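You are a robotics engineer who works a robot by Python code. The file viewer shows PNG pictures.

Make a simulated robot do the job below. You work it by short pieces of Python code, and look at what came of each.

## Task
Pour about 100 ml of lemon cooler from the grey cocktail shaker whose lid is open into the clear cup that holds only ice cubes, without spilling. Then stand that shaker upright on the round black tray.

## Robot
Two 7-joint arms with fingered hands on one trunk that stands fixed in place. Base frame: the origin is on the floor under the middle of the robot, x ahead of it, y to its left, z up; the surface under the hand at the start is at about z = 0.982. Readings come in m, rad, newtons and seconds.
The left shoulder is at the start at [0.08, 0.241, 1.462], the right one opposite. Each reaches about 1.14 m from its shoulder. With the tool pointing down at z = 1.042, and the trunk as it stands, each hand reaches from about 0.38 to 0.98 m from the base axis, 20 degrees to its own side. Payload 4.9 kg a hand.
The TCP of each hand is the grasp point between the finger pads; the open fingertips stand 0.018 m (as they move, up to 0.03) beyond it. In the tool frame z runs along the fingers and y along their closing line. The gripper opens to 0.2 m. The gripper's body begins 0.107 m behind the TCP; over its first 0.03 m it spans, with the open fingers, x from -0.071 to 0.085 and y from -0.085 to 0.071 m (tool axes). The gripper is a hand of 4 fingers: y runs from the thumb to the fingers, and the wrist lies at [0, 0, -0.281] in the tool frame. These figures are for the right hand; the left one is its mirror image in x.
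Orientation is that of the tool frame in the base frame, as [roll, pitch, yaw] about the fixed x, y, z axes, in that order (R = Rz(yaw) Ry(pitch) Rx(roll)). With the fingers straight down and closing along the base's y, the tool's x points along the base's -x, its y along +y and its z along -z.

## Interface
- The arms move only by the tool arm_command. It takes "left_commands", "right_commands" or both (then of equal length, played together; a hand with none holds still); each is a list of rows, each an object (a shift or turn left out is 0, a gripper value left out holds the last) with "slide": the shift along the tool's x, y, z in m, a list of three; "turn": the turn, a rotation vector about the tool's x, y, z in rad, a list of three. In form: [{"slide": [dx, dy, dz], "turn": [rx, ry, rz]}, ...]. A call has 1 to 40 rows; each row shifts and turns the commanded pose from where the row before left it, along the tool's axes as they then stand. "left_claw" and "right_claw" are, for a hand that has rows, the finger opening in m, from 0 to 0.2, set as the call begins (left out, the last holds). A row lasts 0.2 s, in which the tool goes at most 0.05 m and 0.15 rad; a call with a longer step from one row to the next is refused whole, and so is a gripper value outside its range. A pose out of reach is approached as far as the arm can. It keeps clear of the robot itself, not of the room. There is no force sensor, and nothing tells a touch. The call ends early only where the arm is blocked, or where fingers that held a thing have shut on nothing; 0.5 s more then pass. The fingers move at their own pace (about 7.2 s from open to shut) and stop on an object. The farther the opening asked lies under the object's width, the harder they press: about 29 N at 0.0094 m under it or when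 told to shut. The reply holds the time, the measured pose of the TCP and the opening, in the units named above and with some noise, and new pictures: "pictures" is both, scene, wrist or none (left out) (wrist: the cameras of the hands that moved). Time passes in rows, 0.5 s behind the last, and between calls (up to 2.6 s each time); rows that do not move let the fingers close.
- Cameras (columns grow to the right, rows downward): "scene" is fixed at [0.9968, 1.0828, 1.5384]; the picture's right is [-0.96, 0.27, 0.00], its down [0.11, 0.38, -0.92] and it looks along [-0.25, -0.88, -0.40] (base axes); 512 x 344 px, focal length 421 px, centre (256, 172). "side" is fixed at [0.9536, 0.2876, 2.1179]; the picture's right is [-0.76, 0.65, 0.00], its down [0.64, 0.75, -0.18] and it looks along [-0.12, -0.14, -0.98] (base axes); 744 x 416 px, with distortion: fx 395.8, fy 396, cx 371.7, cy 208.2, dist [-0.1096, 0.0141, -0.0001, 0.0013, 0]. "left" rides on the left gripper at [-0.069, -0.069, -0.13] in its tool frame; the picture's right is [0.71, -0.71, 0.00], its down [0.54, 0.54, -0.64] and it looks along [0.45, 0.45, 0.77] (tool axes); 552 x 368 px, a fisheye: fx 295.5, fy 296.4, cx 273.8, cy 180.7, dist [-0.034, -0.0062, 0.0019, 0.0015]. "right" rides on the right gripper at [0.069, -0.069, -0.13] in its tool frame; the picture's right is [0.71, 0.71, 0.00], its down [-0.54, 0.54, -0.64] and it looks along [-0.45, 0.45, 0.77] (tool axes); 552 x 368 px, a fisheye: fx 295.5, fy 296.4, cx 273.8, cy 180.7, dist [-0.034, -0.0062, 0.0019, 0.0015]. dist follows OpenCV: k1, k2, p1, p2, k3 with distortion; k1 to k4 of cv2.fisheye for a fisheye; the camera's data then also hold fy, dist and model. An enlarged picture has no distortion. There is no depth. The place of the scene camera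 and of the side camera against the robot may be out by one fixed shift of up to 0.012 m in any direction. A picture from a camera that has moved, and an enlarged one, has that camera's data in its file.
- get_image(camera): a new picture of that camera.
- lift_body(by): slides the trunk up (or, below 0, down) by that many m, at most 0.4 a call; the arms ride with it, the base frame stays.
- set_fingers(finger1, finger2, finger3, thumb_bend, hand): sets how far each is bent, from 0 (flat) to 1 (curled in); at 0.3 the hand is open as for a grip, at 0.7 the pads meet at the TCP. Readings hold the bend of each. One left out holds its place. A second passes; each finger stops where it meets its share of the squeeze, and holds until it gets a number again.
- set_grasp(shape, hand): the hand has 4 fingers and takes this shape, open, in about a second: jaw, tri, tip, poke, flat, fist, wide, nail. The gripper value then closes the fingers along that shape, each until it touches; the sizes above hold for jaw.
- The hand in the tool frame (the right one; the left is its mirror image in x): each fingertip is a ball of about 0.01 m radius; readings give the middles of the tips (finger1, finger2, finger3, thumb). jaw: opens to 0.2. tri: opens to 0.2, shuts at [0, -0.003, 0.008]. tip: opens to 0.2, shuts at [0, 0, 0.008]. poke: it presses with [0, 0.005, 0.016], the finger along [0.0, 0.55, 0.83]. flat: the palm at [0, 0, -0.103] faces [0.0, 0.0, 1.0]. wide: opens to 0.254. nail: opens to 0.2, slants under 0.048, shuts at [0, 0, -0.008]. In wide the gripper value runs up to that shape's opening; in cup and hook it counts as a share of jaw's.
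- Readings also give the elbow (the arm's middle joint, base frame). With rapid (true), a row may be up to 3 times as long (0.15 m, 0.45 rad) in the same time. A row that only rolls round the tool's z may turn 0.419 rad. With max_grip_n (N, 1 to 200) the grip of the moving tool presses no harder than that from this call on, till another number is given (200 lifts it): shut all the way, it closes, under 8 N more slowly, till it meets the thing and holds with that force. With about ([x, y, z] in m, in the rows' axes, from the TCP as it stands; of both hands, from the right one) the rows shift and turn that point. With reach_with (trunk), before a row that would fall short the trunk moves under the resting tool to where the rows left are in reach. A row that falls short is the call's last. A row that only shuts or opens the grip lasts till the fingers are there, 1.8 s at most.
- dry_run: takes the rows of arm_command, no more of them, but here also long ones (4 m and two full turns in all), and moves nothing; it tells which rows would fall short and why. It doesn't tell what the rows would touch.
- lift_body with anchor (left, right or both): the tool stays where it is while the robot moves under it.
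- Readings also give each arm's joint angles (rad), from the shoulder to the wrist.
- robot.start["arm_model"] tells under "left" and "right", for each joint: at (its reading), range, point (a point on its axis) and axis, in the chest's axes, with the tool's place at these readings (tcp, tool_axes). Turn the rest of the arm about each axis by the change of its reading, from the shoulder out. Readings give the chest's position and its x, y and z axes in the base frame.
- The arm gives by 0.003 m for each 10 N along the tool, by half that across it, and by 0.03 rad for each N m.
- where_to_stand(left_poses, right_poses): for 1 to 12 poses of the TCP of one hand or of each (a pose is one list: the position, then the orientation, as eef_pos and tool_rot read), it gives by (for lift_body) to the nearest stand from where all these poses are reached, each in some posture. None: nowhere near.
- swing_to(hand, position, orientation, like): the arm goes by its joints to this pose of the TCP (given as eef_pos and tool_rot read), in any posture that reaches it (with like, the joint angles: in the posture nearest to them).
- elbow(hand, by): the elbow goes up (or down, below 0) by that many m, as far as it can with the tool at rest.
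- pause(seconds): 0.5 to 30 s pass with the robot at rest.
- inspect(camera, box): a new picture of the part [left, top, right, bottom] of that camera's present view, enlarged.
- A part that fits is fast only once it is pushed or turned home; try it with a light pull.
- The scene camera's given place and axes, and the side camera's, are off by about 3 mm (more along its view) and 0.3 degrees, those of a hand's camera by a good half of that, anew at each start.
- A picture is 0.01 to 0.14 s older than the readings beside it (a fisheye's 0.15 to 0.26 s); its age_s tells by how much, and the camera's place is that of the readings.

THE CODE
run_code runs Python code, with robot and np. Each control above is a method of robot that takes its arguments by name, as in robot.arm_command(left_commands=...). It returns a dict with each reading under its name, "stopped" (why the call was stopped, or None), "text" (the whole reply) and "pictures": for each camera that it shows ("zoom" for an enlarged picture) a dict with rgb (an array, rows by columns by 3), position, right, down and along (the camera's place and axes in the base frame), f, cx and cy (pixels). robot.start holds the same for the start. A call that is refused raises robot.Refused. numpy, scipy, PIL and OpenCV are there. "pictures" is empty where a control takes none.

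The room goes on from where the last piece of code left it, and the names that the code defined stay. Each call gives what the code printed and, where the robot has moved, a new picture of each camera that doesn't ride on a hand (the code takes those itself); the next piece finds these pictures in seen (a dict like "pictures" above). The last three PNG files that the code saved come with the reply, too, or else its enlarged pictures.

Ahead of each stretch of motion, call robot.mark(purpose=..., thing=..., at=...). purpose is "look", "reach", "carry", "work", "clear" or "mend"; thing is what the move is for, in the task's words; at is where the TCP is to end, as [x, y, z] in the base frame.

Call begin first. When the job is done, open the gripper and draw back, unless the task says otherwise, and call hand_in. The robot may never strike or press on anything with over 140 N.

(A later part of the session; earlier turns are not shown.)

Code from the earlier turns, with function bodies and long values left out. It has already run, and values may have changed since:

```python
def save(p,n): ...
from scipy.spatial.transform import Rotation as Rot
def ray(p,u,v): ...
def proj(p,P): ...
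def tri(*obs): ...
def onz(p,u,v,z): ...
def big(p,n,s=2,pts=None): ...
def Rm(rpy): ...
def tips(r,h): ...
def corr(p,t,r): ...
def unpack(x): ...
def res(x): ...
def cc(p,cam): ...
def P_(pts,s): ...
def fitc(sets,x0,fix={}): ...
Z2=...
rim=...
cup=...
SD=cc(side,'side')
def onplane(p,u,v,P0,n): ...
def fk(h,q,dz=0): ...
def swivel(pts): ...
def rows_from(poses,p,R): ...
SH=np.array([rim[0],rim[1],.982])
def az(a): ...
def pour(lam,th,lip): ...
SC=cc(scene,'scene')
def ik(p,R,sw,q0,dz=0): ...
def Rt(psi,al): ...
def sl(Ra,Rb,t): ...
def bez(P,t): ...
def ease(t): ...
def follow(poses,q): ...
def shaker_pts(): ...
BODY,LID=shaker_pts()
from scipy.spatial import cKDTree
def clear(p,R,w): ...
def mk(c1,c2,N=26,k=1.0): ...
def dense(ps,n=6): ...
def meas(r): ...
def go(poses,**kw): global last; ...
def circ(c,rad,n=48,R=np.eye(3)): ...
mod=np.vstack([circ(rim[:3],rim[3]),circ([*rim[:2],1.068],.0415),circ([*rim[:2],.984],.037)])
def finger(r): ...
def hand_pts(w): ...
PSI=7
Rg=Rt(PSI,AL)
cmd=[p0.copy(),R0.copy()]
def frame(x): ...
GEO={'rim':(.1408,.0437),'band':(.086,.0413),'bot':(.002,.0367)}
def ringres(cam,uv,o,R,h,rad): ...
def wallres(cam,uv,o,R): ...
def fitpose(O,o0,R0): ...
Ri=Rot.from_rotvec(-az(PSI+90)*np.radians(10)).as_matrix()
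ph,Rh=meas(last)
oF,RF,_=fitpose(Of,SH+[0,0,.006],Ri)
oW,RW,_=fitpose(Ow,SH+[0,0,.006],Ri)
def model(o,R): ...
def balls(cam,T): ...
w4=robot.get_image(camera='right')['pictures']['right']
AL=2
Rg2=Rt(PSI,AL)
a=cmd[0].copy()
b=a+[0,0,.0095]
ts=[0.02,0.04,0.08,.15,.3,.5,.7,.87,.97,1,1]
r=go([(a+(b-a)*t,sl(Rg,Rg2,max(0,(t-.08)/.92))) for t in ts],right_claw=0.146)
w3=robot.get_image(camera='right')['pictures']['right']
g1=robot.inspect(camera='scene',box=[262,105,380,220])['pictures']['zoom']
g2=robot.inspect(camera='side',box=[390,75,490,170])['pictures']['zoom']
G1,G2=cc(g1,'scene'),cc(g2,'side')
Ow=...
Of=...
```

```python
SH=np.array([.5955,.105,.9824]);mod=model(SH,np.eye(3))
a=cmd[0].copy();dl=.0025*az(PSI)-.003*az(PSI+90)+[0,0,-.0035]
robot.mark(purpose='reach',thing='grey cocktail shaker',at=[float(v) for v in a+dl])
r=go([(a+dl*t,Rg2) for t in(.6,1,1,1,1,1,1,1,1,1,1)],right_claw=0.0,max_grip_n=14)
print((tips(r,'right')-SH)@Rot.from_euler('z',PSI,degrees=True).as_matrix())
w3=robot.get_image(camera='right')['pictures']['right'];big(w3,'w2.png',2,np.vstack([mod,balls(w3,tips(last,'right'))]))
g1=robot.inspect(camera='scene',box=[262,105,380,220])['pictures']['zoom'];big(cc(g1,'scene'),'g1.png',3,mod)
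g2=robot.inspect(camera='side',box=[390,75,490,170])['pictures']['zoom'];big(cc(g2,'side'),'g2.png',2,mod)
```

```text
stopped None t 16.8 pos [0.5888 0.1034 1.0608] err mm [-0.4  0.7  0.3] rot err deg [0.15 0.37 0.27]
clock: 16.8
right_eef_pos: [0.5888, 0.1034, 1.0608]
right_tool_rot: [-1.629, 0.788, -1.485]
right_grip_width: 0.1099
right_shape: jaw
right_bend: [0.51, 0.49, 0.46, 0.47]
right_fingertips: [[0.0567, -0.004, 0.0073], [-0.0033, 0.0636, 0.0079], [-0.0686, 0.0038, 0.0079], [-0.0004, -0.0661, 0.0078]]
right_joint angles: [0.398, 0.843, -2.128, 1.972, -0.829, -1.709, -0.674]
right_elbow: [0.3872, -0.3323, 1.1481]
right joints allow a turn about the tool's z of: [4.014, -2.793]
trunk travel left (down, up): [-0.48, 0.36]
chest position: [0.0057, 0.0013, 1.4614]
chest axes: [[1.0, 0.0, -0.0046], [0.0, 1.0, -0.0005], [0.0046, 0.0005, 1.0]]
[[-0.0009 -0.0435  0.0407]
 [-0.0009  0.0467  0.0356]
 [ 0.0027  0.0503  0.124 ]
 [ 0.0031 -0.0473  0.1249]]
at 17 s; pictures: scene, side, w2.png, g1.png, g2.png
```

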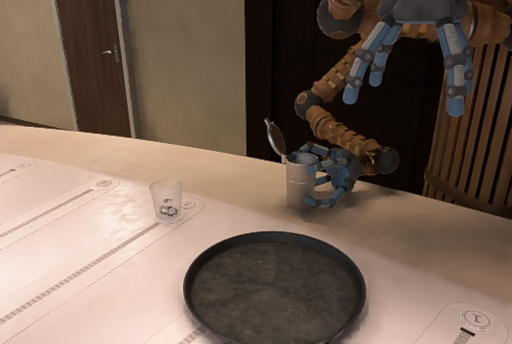

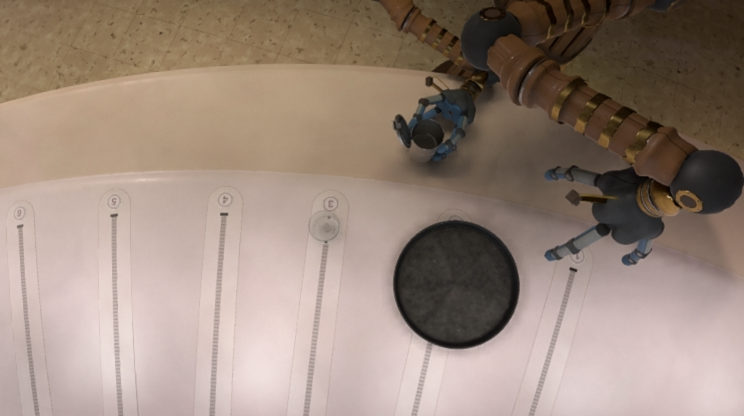

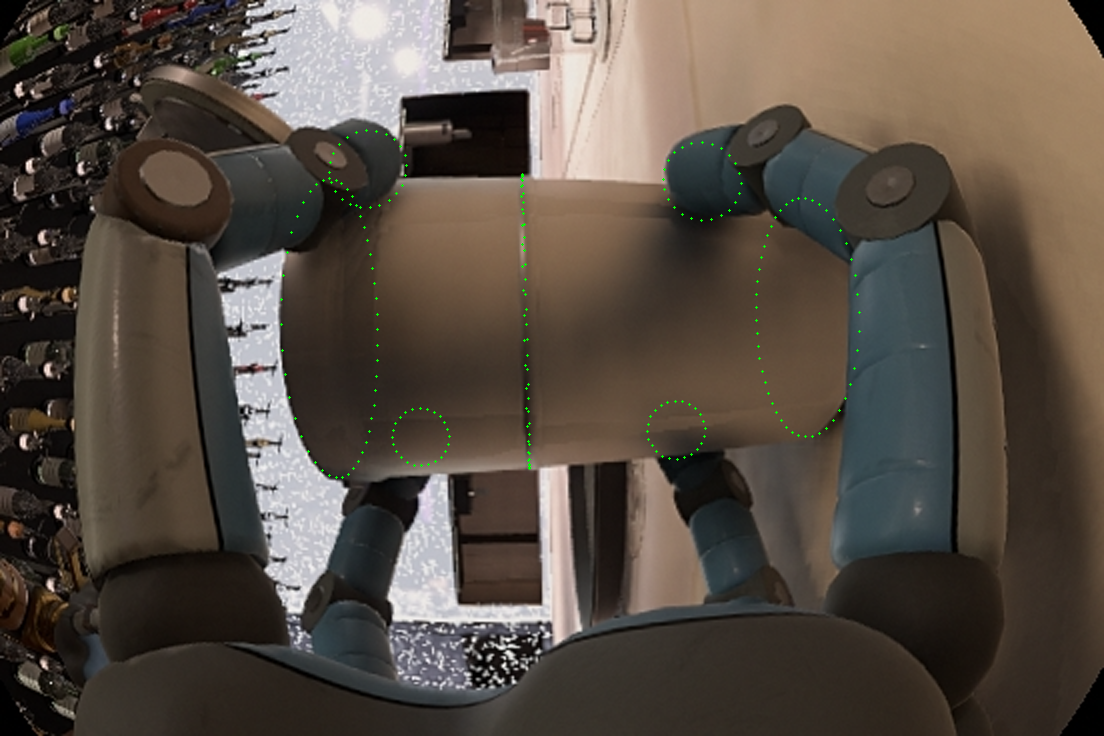

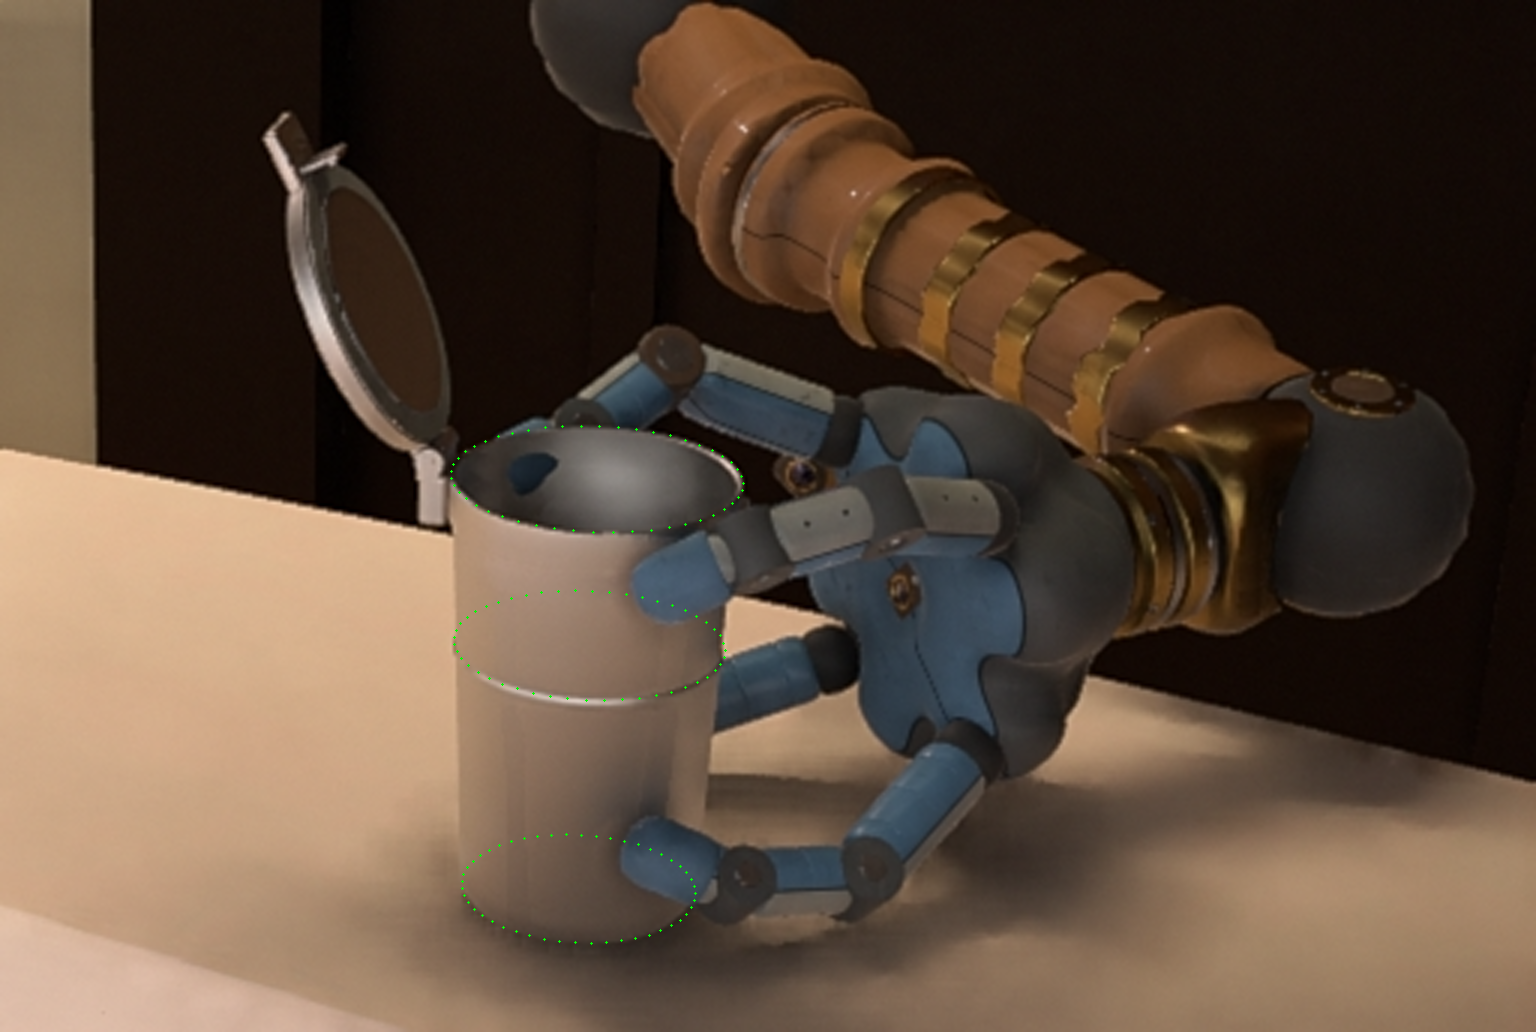

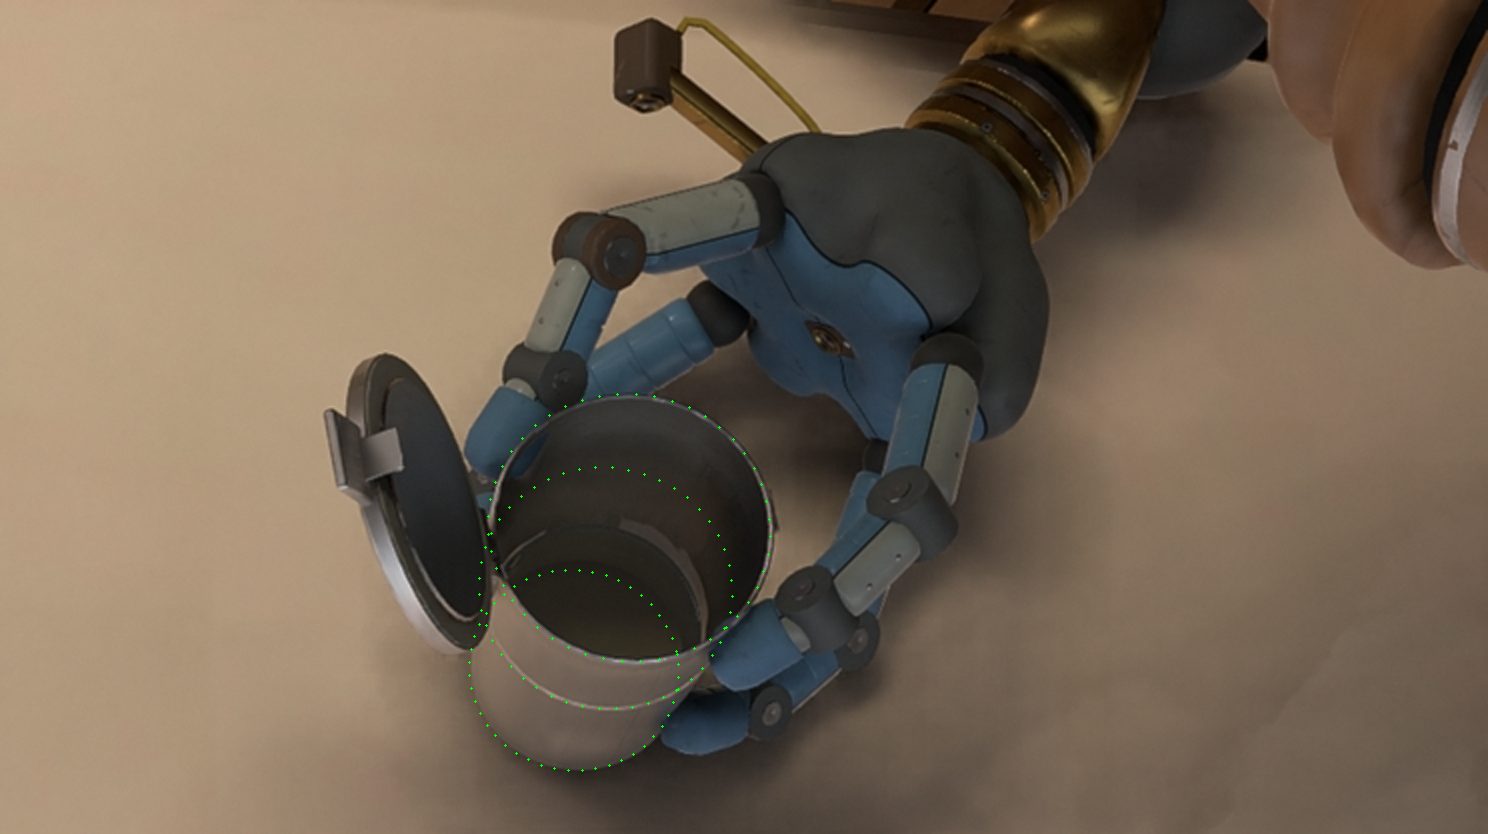

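```python
ph,Rh=meas(last);cmd=[ph.copy(),Rh.copy()]
DEL=50
Rs0=Rot.from_euler('z',PSI+DEL,degrees=True).as_matrix()   # shaker frame: x to the lip
oT=Rh.T@(SH-ph);RT=Rh.T@Rs0
LIP=np.array([.0437,0,.1408])
def rin(h,w=.0012): return .0368-w+(.0427-.0368)*h/.126
def level(cam,uv,o,w):
    out=[]
    for u,v in uv:
        hs=np.linspace(0,.1,1001);d=ray(cam,u,v);X=cam['position']+np.outer((o[2]+hs-cam['position'][2])/d[2],d)
        out.append(hs[np.abs(np.linalg.norm(X[:,:2]-o[:2],axis=1)-rin(hs,w)).argmin()])
    return np.array(out)
rr,_=fitc([(Z2,P_([(790,196),(975,385),(800,538),(615,360),(680,232),(915,243),(920,497),(680,494)],2))],[.58,.1,1.1232,.04],{2:1.1232});print(rr)
for w in(.0008,.0015):print(w,level(Z2,P_([(640,405),(690,375),(745,366),(800,380),(850,420),(878,480)],2),np.array([rr[0],rr[1],.9824]),w))
def vol(th,w=.0012,fl=.003,head=0):
    h=np.linspace(fl,.1408,800);r=rin(h,w);t=np.radians(th)
    x0=np.clip((rin(.1408,w)-((.1408-h)*np.cos(t)+head)/np.sin(t))/r,-1,1)
    return np.trapezoid(r*r*(np.arccos(x0)-x0*np.sqrt(1-x0*x0)),h)*1e6
for L in(.040,.042,.044):
    h=np.linspace(.003,L,100);print(L,np.trapezoid(np.pi*rin(h)**2,h)*1e6)
print({t:round(vol(t)) for t in range(56,88,2)})
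def spose(lam,th):return Rot.from_euler('z',lam,degrees=True).as_matrix()@Rot.from_euler('y',th,degrees=True).as_matrix()
def tool_for(Rs,pt,at):
    R=Rs@RT.T;o=at-Rs@pt;return o-R@oT,R
def shaker_of(p,R): return p+R@oT,R@RT
LAM=76;lipP=cup[:3]+[0,0,.026]-.015*az(LAM)
CUPP=np.vstack([circ([cup[0],cup[1],z],.031+(.0413-.031)*(z-1.005)/.083,60) for z in np.linspace(1.005,1.089,12)]);TC=cKDTree(CUPP)
SHP=(np.vstack([BODY,LID])-[rim[0],rim[1],.982])@Rs0
HP=hand_pts(.116)
def clr(p,R):
    o,Rs=shaker_of(p,R);X=o+SHP@Rs.T;H=p+HP[:,:3]@R.T
    return np.array([TC.query(X)[0].min(),(TC.query(H)[0]-HP[:,3]).min(),X[:,2].min()-1.002,(H[:,2]-HP[:,3]).min()-1.002])
pe,Re=tool_for(spose(LAM,52),LIP,lipP+[0,0,.018]-.006*az(LAM))
print(pe,clr(pe,Re))
for th in(60,66,72,80):print(th,clr(*tool_for(spose(LAM,th),LIP,lipP)))
```

```text
[0.587  0.1057 1.1232 0.0437]
0.0008 [0.0411 0.0414 0.0423 0.0418 0.0405 0.0385]
0.0015 [0.0442 0.0433 0.0439 0.0433 0.0422 0.041 ]
0.04 155.79550588826828
0.042 164.64059328547478
0.044 173.52989114582664
{56: 343, 58: 320, 60: 295, 62: 268, 64: 240, 66: 213, 68: 185, 70: 159, 72: 133, 74: 109, 76: 86, 78: 65, 80: 45, 82: 28, 84: 14, 86: 4}
[0.9308 0.0125 1.1319] [0.0235 0.0272 0.0485 0.0566]
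60 [0.0104 0.0112 0.0474 0.052 ]
66 [0.0142 0.0128 0.0608 0.0627]
72 [0.0173 0.0144 0.0748 0.0738]
80 [0.0214 0.0166 0.0941 0.0891]
at 17 s; pictures: none, as the robot has not moved
```

```python
robot.mark(purpose='carry',thing='grey cocktail shaker',at=[float(v) for v in pe])
a=cmd[0].copy();Ra=cmd[1].copy()
r=go([(bez([a,a+[0,0,.025],a+[.012,0,.045]],ease(t)),Ra) for t in np.arange(1,7)/6])
def boxfor(c,P,m=12):
    q=proj(c,P);H,W=c['rgb'].shape[:2]
    return [int(max(0,q[:,0].min()-m)),int(max(0,q[:,1].min()-m)),int(min(W,q[:,0].max()+m)),int(min(H,q[:,1].max()+m))]
def look(extra=None,m=14):
    global w3,G1,G2,mod
    mod=model(*shaker_of(*meas(last)));P=mod if extra is None else np.vstack([mod,extra])
    w3=robot.get_image(camera='right')['pictures']['right'];big(w3,'w2.png',2,mod)
    G1=cc(robot.inspect(camera='scene',box=boxfor(SC,P,m))['pictures']['zoom'],'scene');big(G1,'g1.png',3,mod)
    G2=cc(robot.inspect(camera='side',box=boxfor(SD,P,m))['pictures']['zoom'],'side');big(G2,'g2.png',2,mod)
look()
```

```text
stopped None t 18.5 pos [0.6015 0.1029 1.1061] err mm [ 0.7 -0.5  0.3] rot err deg [ 0.14 -0.31  0.02]
clock: 18.5
right_eef_pos: [0.6015, 0.1029, 1.1061]
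right_tool_rot: [-1.621, 0.79, -1.479]
right_grip_width: 0.1101
right_shape: jaw
right_bend: [0.51, 0.49, 0.46, 0.47]
right_fingertips: [[0.0583, -0.0027, 0.007], [-0.0027, 0.0626, 0.0083], [-0.0686, 0.0038, 0.0079], [-0.0004, -0.0661, 0.0078]]
right_joint angles: [0.401, 0.88, -2.066, 2.049, -0.791, -1.714, -0.742]
right_elbow: [0.3993, -0.339, 1.1638]
right joints allow a turn about the tool's z of: [4.189, -2.793]
trunk travel left (down, up): [-0.48, 0.36]
chest position: [0.0066, 0.0007, 1.4612]
chest axes: [[1.0, 0.0, -0.0048], [0.0, 1.0, -0.0006], [0.0048, 0.0006, 1.0]]
at 18 s; pictures: scene, side, w2.png, g1.png, g2.png
```

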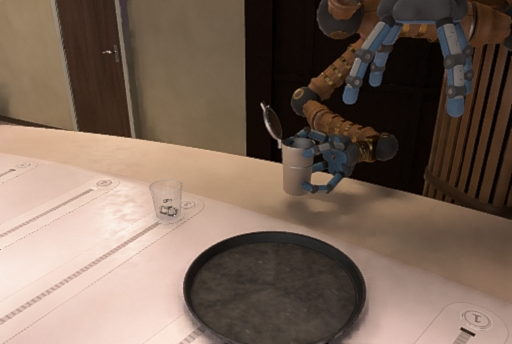

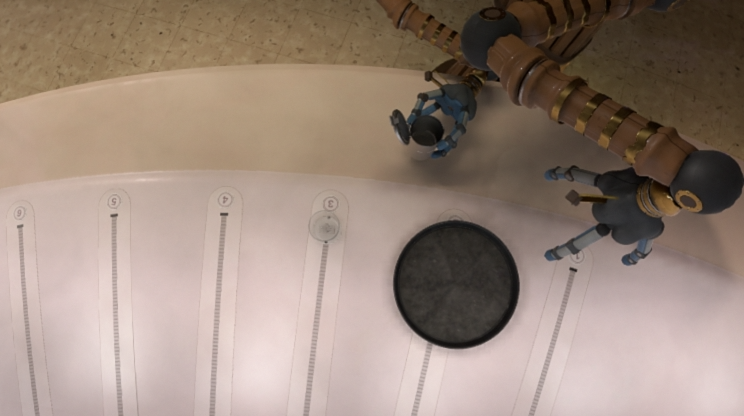

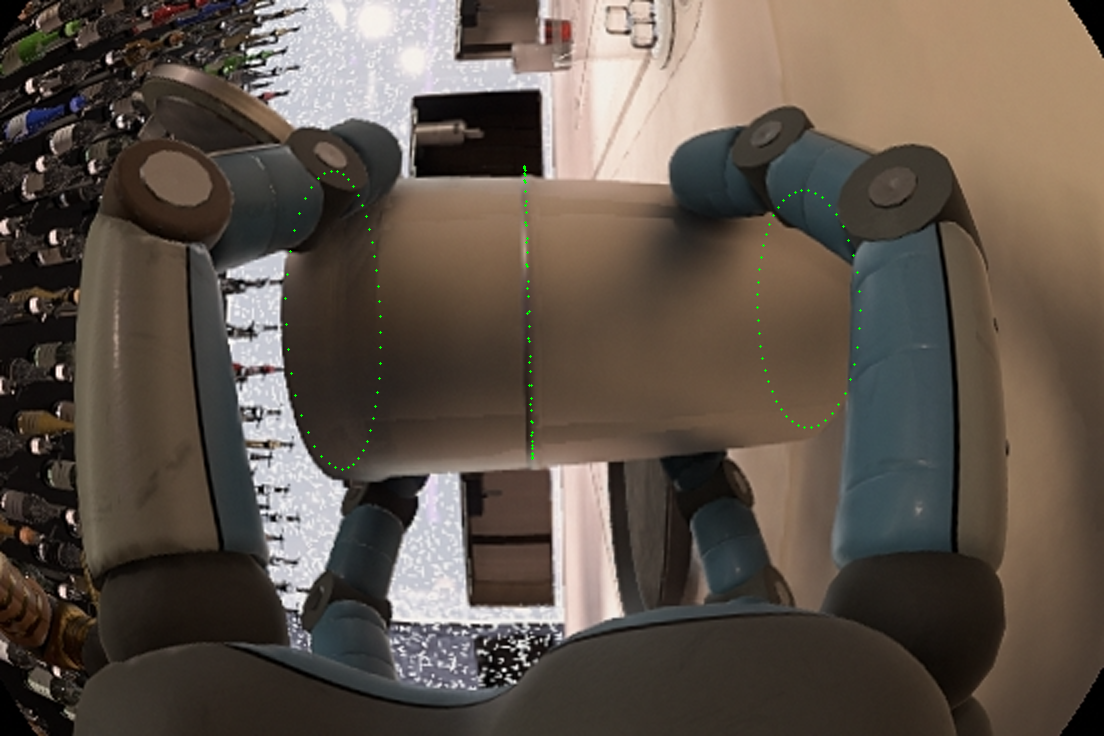

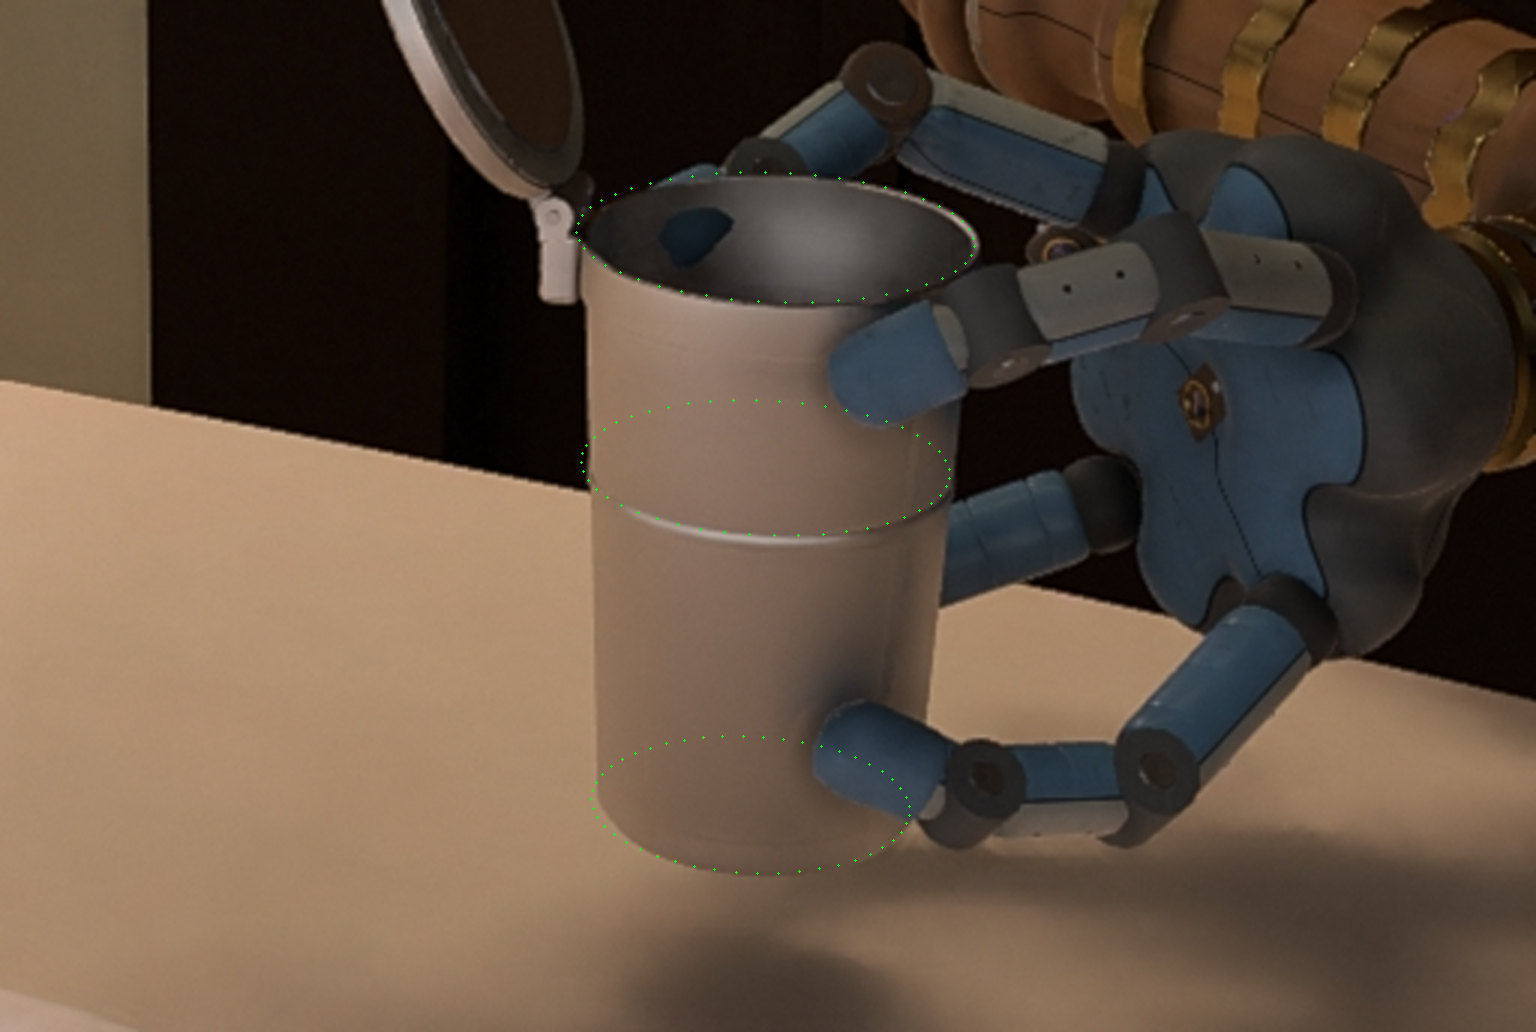

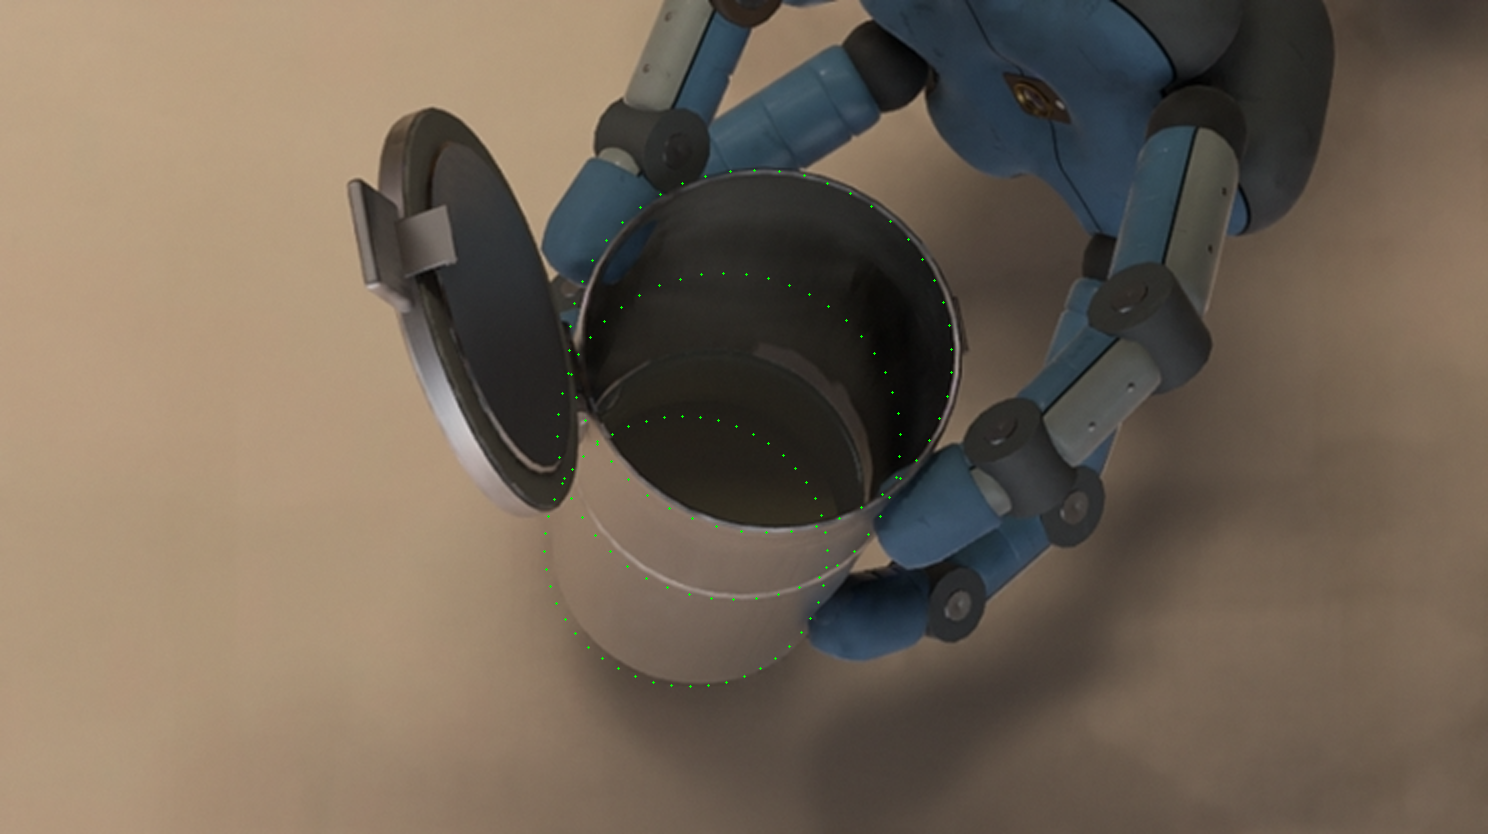

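```python
a=cmd[0].copy();N=28;car=[]
for t in np.arange(1,N+1)/N:
    s=ease(t);th=52*ease(np.clip((t-.2)/.8,0,1));lam=PSI+DEL+(LAM-PSI-DEL)*s
    car.append((bez([a,a+[.08,-.01,.05],pe+[-.09,-.015,.035],pe],s),spose(lam,th)@RT.T))
C=np.array([clr(*x) for x in car]);print(C.min(0),C[::3])
fut=[tool_for(spose(LAM,th),LIP,lipP) for th in(62,72,84)]
d=robot.dry_run(right_commands=rows_from(car+fut,*cmd))['text'].split('\n')[0];print(d)
if d.startswith('every') and C[:,:2].min()>.018:
    r=go(car);look(CUPP)
```

```text
[0.0235 0.0272 0.026  0.0319] [[0.2595 0.2984 0.026  0.0319]
 [0.2514 0.2844 0.0333 0.0393]
 [0.2293 0.2554 0.0455 0.0523]
 [0.189  0.217  0.0555 0.0648]
 [0.1427 0.177  0.0609 0.0715]
 [0.0997 0.1299 0.0616 0.0725]
 [0.067  0.091  0.0588 0.0693]
 [0.0441 0.056  0.0543 0.0638]
 [0.029  0.0345 0.0502 0.0587]
 [0.0235 0.0272 0.0485 0.0566]]
every row is in reach
stopped None t 24.5 pos [0.9309 0.0119 1.1337] err mm [ 0.1 -0.6  1.8] rot err deg [ 0.05 -0.25 -0.41]
clock: 24.5
right_eef_pos: [0.9309, 0.0119, 1.1337]
right_tool_rot: [-2.13, -0.002, -1.374]
right_grip_width: 0.11
right_shape: jaw
right_bend: [0.51, 0.49, 0.46, 0.48]
right_fingertips: [[0.0583, -0.0027, 0.007], [-0.0023, 0.0643, 0.0077], [-0.0686, 0.0038, 0.0079], [-0.0004, -0.0661, 0.0078]]
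right_joint angles: [0.361, 1.623, -2.03, 1.573, 0.414, -0.862, -1.419]
right_elbow: [0.5133, -0.3683, 1.4639]
right joints allow a turn about the tool's z of: [6.283, -2.094]
trunk travel left (down, up): [-0.48, 0.36]
chest position: [0.0087, 0.0006, 1.4615]
chest axes: [[1.0, 0.0, -0.0061], [0.0, 1.0, -0.0002], [0.0061, 0.0002, 1.0]]
at 24 s; pictures: scene, side, w2.png, g1.png, g2.png
```

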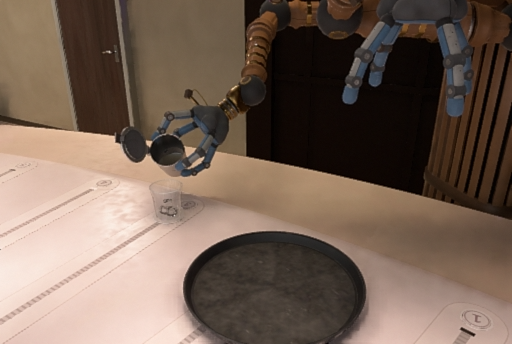

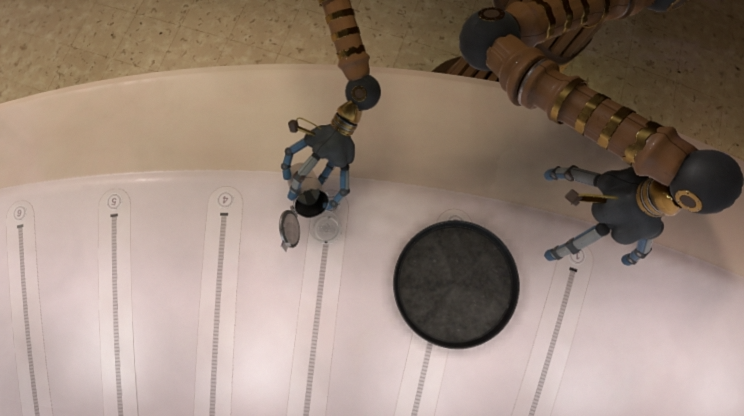

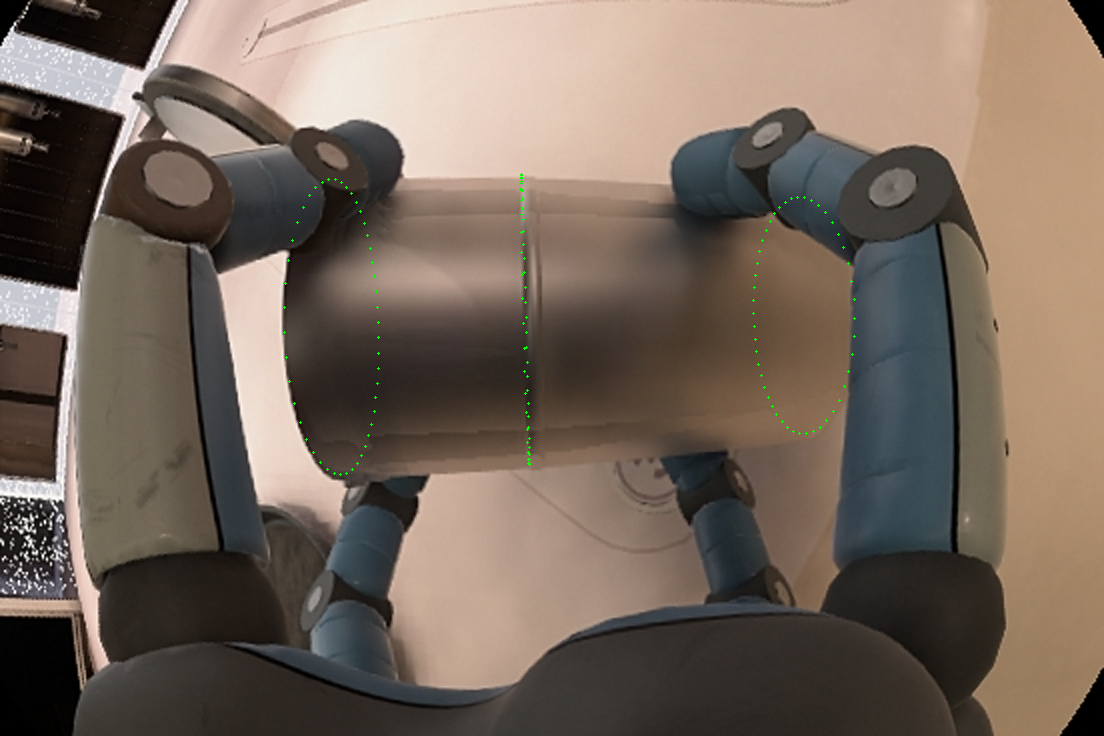

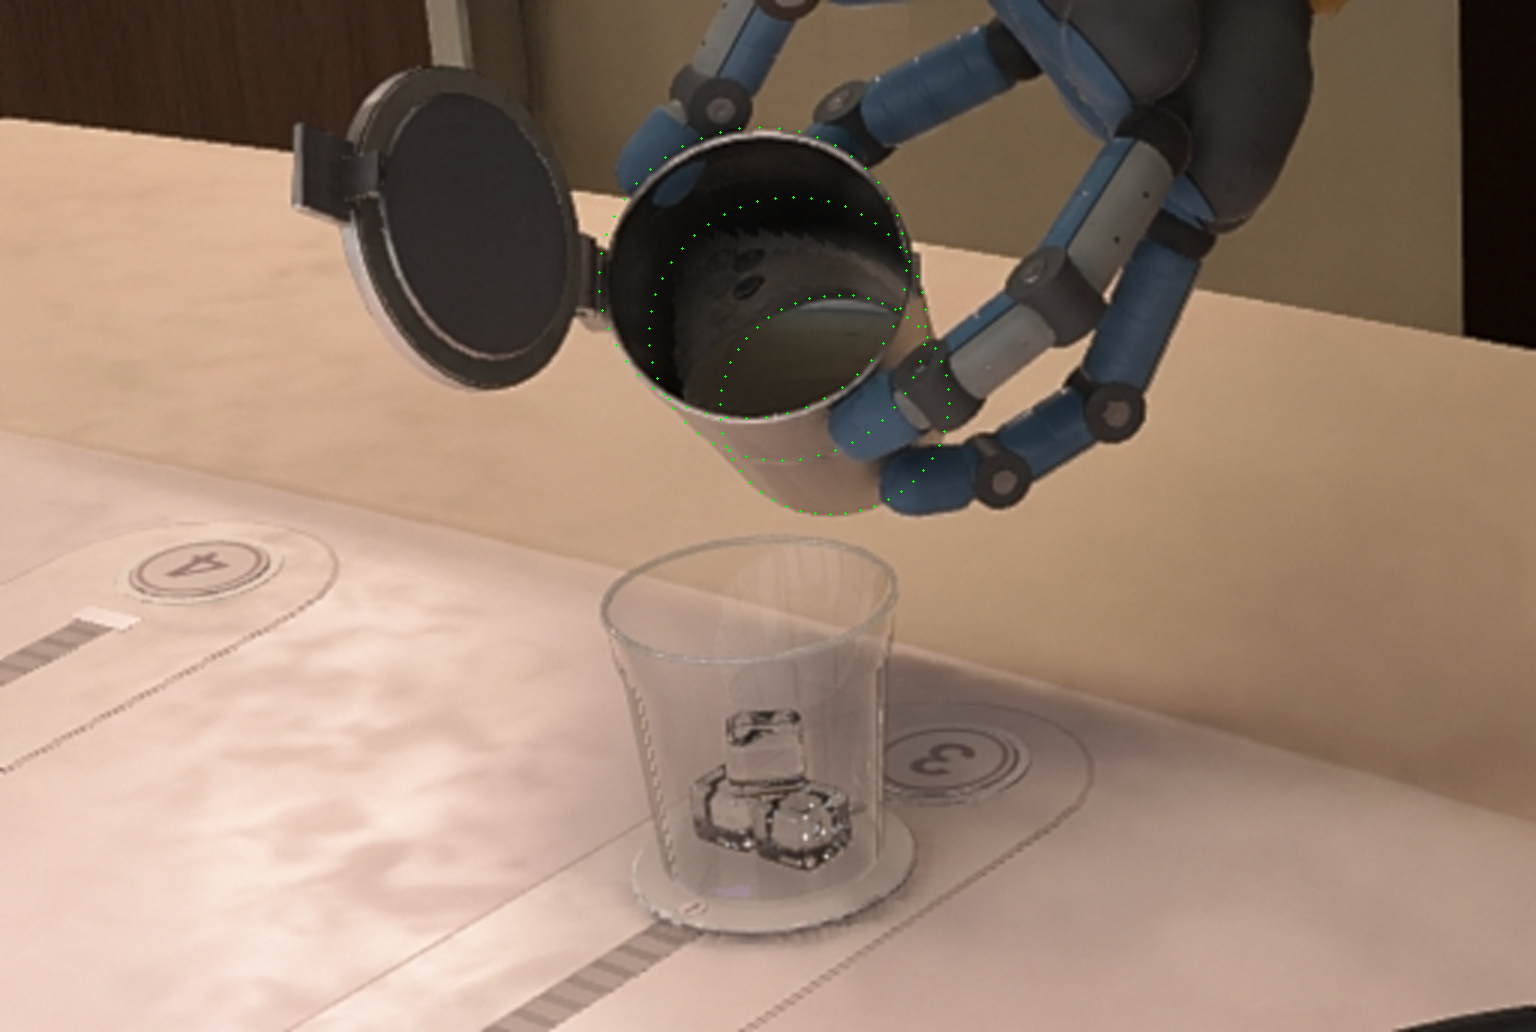

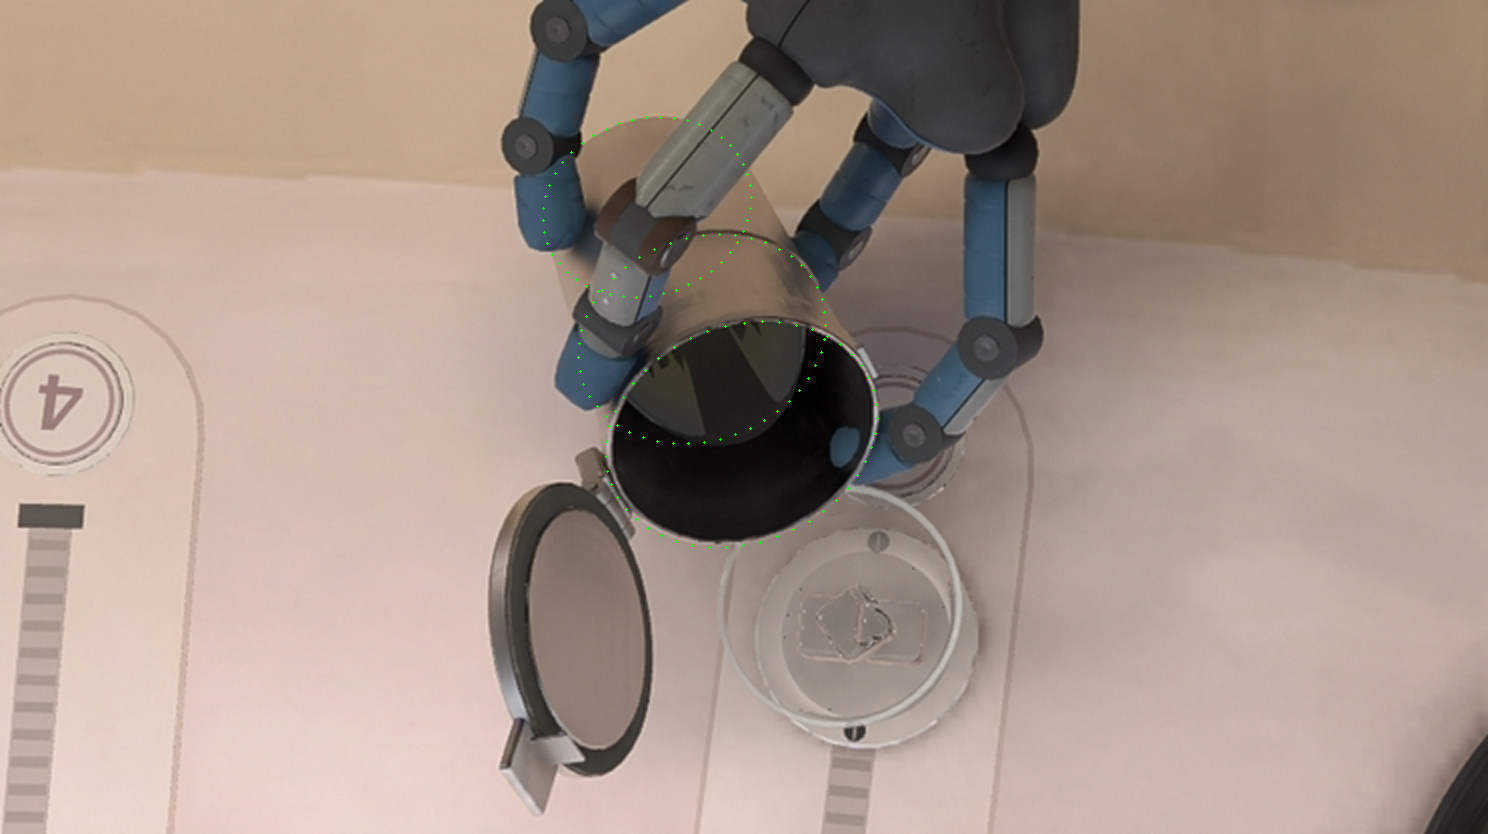

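```python
o0,Rs_=shaker_of(*meas(last))
Of=[(G1,'rim',P_([(760,129),(914,270),(755,423),(604,275),(655,168),(868,170),(650,380),(880,366)],3)),(G1,'bot',P_([(780,504),(830,516),(870,509)],3)),(G1,'wall',P_([(700,433),(740,474),(928,325)],3)),
(G2,'rim',P_([(760,317),(880,410),(720,544),(606,450),(680,335),(840,340),(845,495),(640,517)],2)),(G2,'bot',P_([(590,140),(650,116),(680,117)],2)),(G2,'band',P_([(720,231),(770,242),(805,270)],2)),(G2,'wall',P_([(770,198),(835,315),(560,275)],2))]
o,R,e=fitpose(Of,o0,Rs_);print(o-o0,e.round(1))
def tl(R):return np.degrees(np.arccos(R[2,2])),np.degrees(np.arctan2(R[1,2],R[0,2]))
print(tl(R),tl(Rs_),'lip-cup',o+R@LIP-cup[:3],o0+Rs_@LIP-cup[:3])
def wallhit(cam,uv,o,R,w=.0012):
    out=[]
    for u,v in uv:
        d=ray(cam,u,v);s0=(o-cam['position'])@d;ss=np.linspace(s0-.2,s0+.1,6000);X=cam['position']+np.outer(ss,d);L=(X-o)@R
        ins=np.where((np.hypot(L[:,0],L[:,1])<rin(L[:,2],w))&(L[:,2]>.003)&(L[:,2]<.1408))[0]
        out.append(X[ins[-1]])
    return np.array(out)
for w in(.0012,.002):
    X=wallhit(G2,P_([(630,404),(660,428),(720,444),(750,435),(778,412),(803,360),(806,335)],2),o,R,w)
    th=tl(R)[0];zl=o[2]+.1408*R[2,2]-rin(.1408,w)*np.sin(np.radians(th))
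    print(X[:,2],[round(vol(th,w,.003,z-zl)) for z in X[:,2]])
```

```text
[-0.0007 -0.0002 -0.0012] [ 0.1  0.7  0.8  0.   0.7 -0.3 -0.7  1.6 -0.3 -0.5 -0.7  0.4  0.5 -1.2  0.3  0.2 -0.1  0.8  1.8 -0.3  0.9 -0.1 -0.7  0.   0.1  0.3 -0.3 -1.2  1.1
 -0.  -0.7]
(np.float64(51.69943863382449), np.float64(76.06390841165597)) (np.float64(51.8902068972199), np.float64(75.77545571939521)) lip-cup [-0.0058 -0.0214  0.0453] [-0.0044 -0.0212  0.046 ]
[1.1097 1.1093 1.1071 1.1058 1.105  1.1057 1.1062] [196, 193, 178, 168, 162, 168, 171]
[1.1117 1.1108 1.1083 1.107  1.1062 1.1073 1.1081] [201, 195, 178, 169, 164, 171, 177]
at 24 s; pictures: none, as the robot has not moved
```

```python
ph,Rh=meas(last);cmd=[ph.copy(),Rh.copy()]
oT=Rh.T@(o-ph);RT=Rh.T@spose(*tl(R)[::-1])
lipP=cup[:3]+[0,0,.024]-.011*az(LAM)
l0=o+spose(*tl(R)[::-1])@LIP;th0=tl(R)[0]
st=np.array([.5,1.2,1.8,2.1,2.1,2,1.8,1.5,1.2,1,.9,.8,.8,.8,.75,.75,.7,.7,.7,.7]);ths=th0+np.cumsum(st)*(74.5-th0)/st.sum()
ps=[tool_for(spose(LAM,th),LIP,l0+(lipP-l0)*ease(np.clip((th-th0)/(68-th0),0,1))) for th in ths]
print(np.array([clr(*x) for x in ps]).min(0))
robot.mark(purpose='work',thing='lemon cooler into the clear cup with ice cubes',at=[float(v) for v in ps[-1][0]])
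r=go(ps)
def cuplook(n='c.png'):
    global CZ
    CZ=cc(robot.inspect(camera='scene',box=[140,172,196,230])['pictures']['zoom'],'scene');big(CZ,n,3)
look(CUPP,6);cuplook();print(tl(shaker_of(*meas(last))[1]))
```

```text
[0.0113 0.0121 0.0501 0.059 ]
stopped None t 28.9 pos [0.936  0.028  1.1425] err mm [ 0.2 -0.7 -0.4] rot err deg [0.18 0.03 0.38]
clock: 28.9
right_eef_pos: [0.936, 0.028, 1.1425]
right_tool_rot: [-2.307, -0.357, -1.336]
right_grip_width: 0.1051
right_shape: jaw
right_bend: [0.53, 0.49, 0.47, 0.49]
right_fingertips: [[0.0533, -0.0058, 0.0073], [-0.0054, 0.0618, 0.0076], [-0.0687, 0.0074, 0.0075], [0.0004, -0.0615, 0.0083]]
right_joint angles: [0.145, 1.758, -2.147, 1.431, 0.806, -0.991, -1.784]
right_elbow: [0.5235, -0.2711, 1.5202]
right joints allow a turn about the tool's z of: [6.109, -1.396]
trunk travel left (down, up): [-0.48, 0.36]
chest position: [0.009, 0.0015, 1.4605]
chest axes: [[1.0, 0.0, -0.0061], [0.0, 1.0, -0.0007], [0.0061, 0.0007, 1.0]]
(np.float64(74.32949060193161), np.float64(76.36430046498192))
at 33 s; pictures: scene, side, g1.png, g2.png, c.png
```

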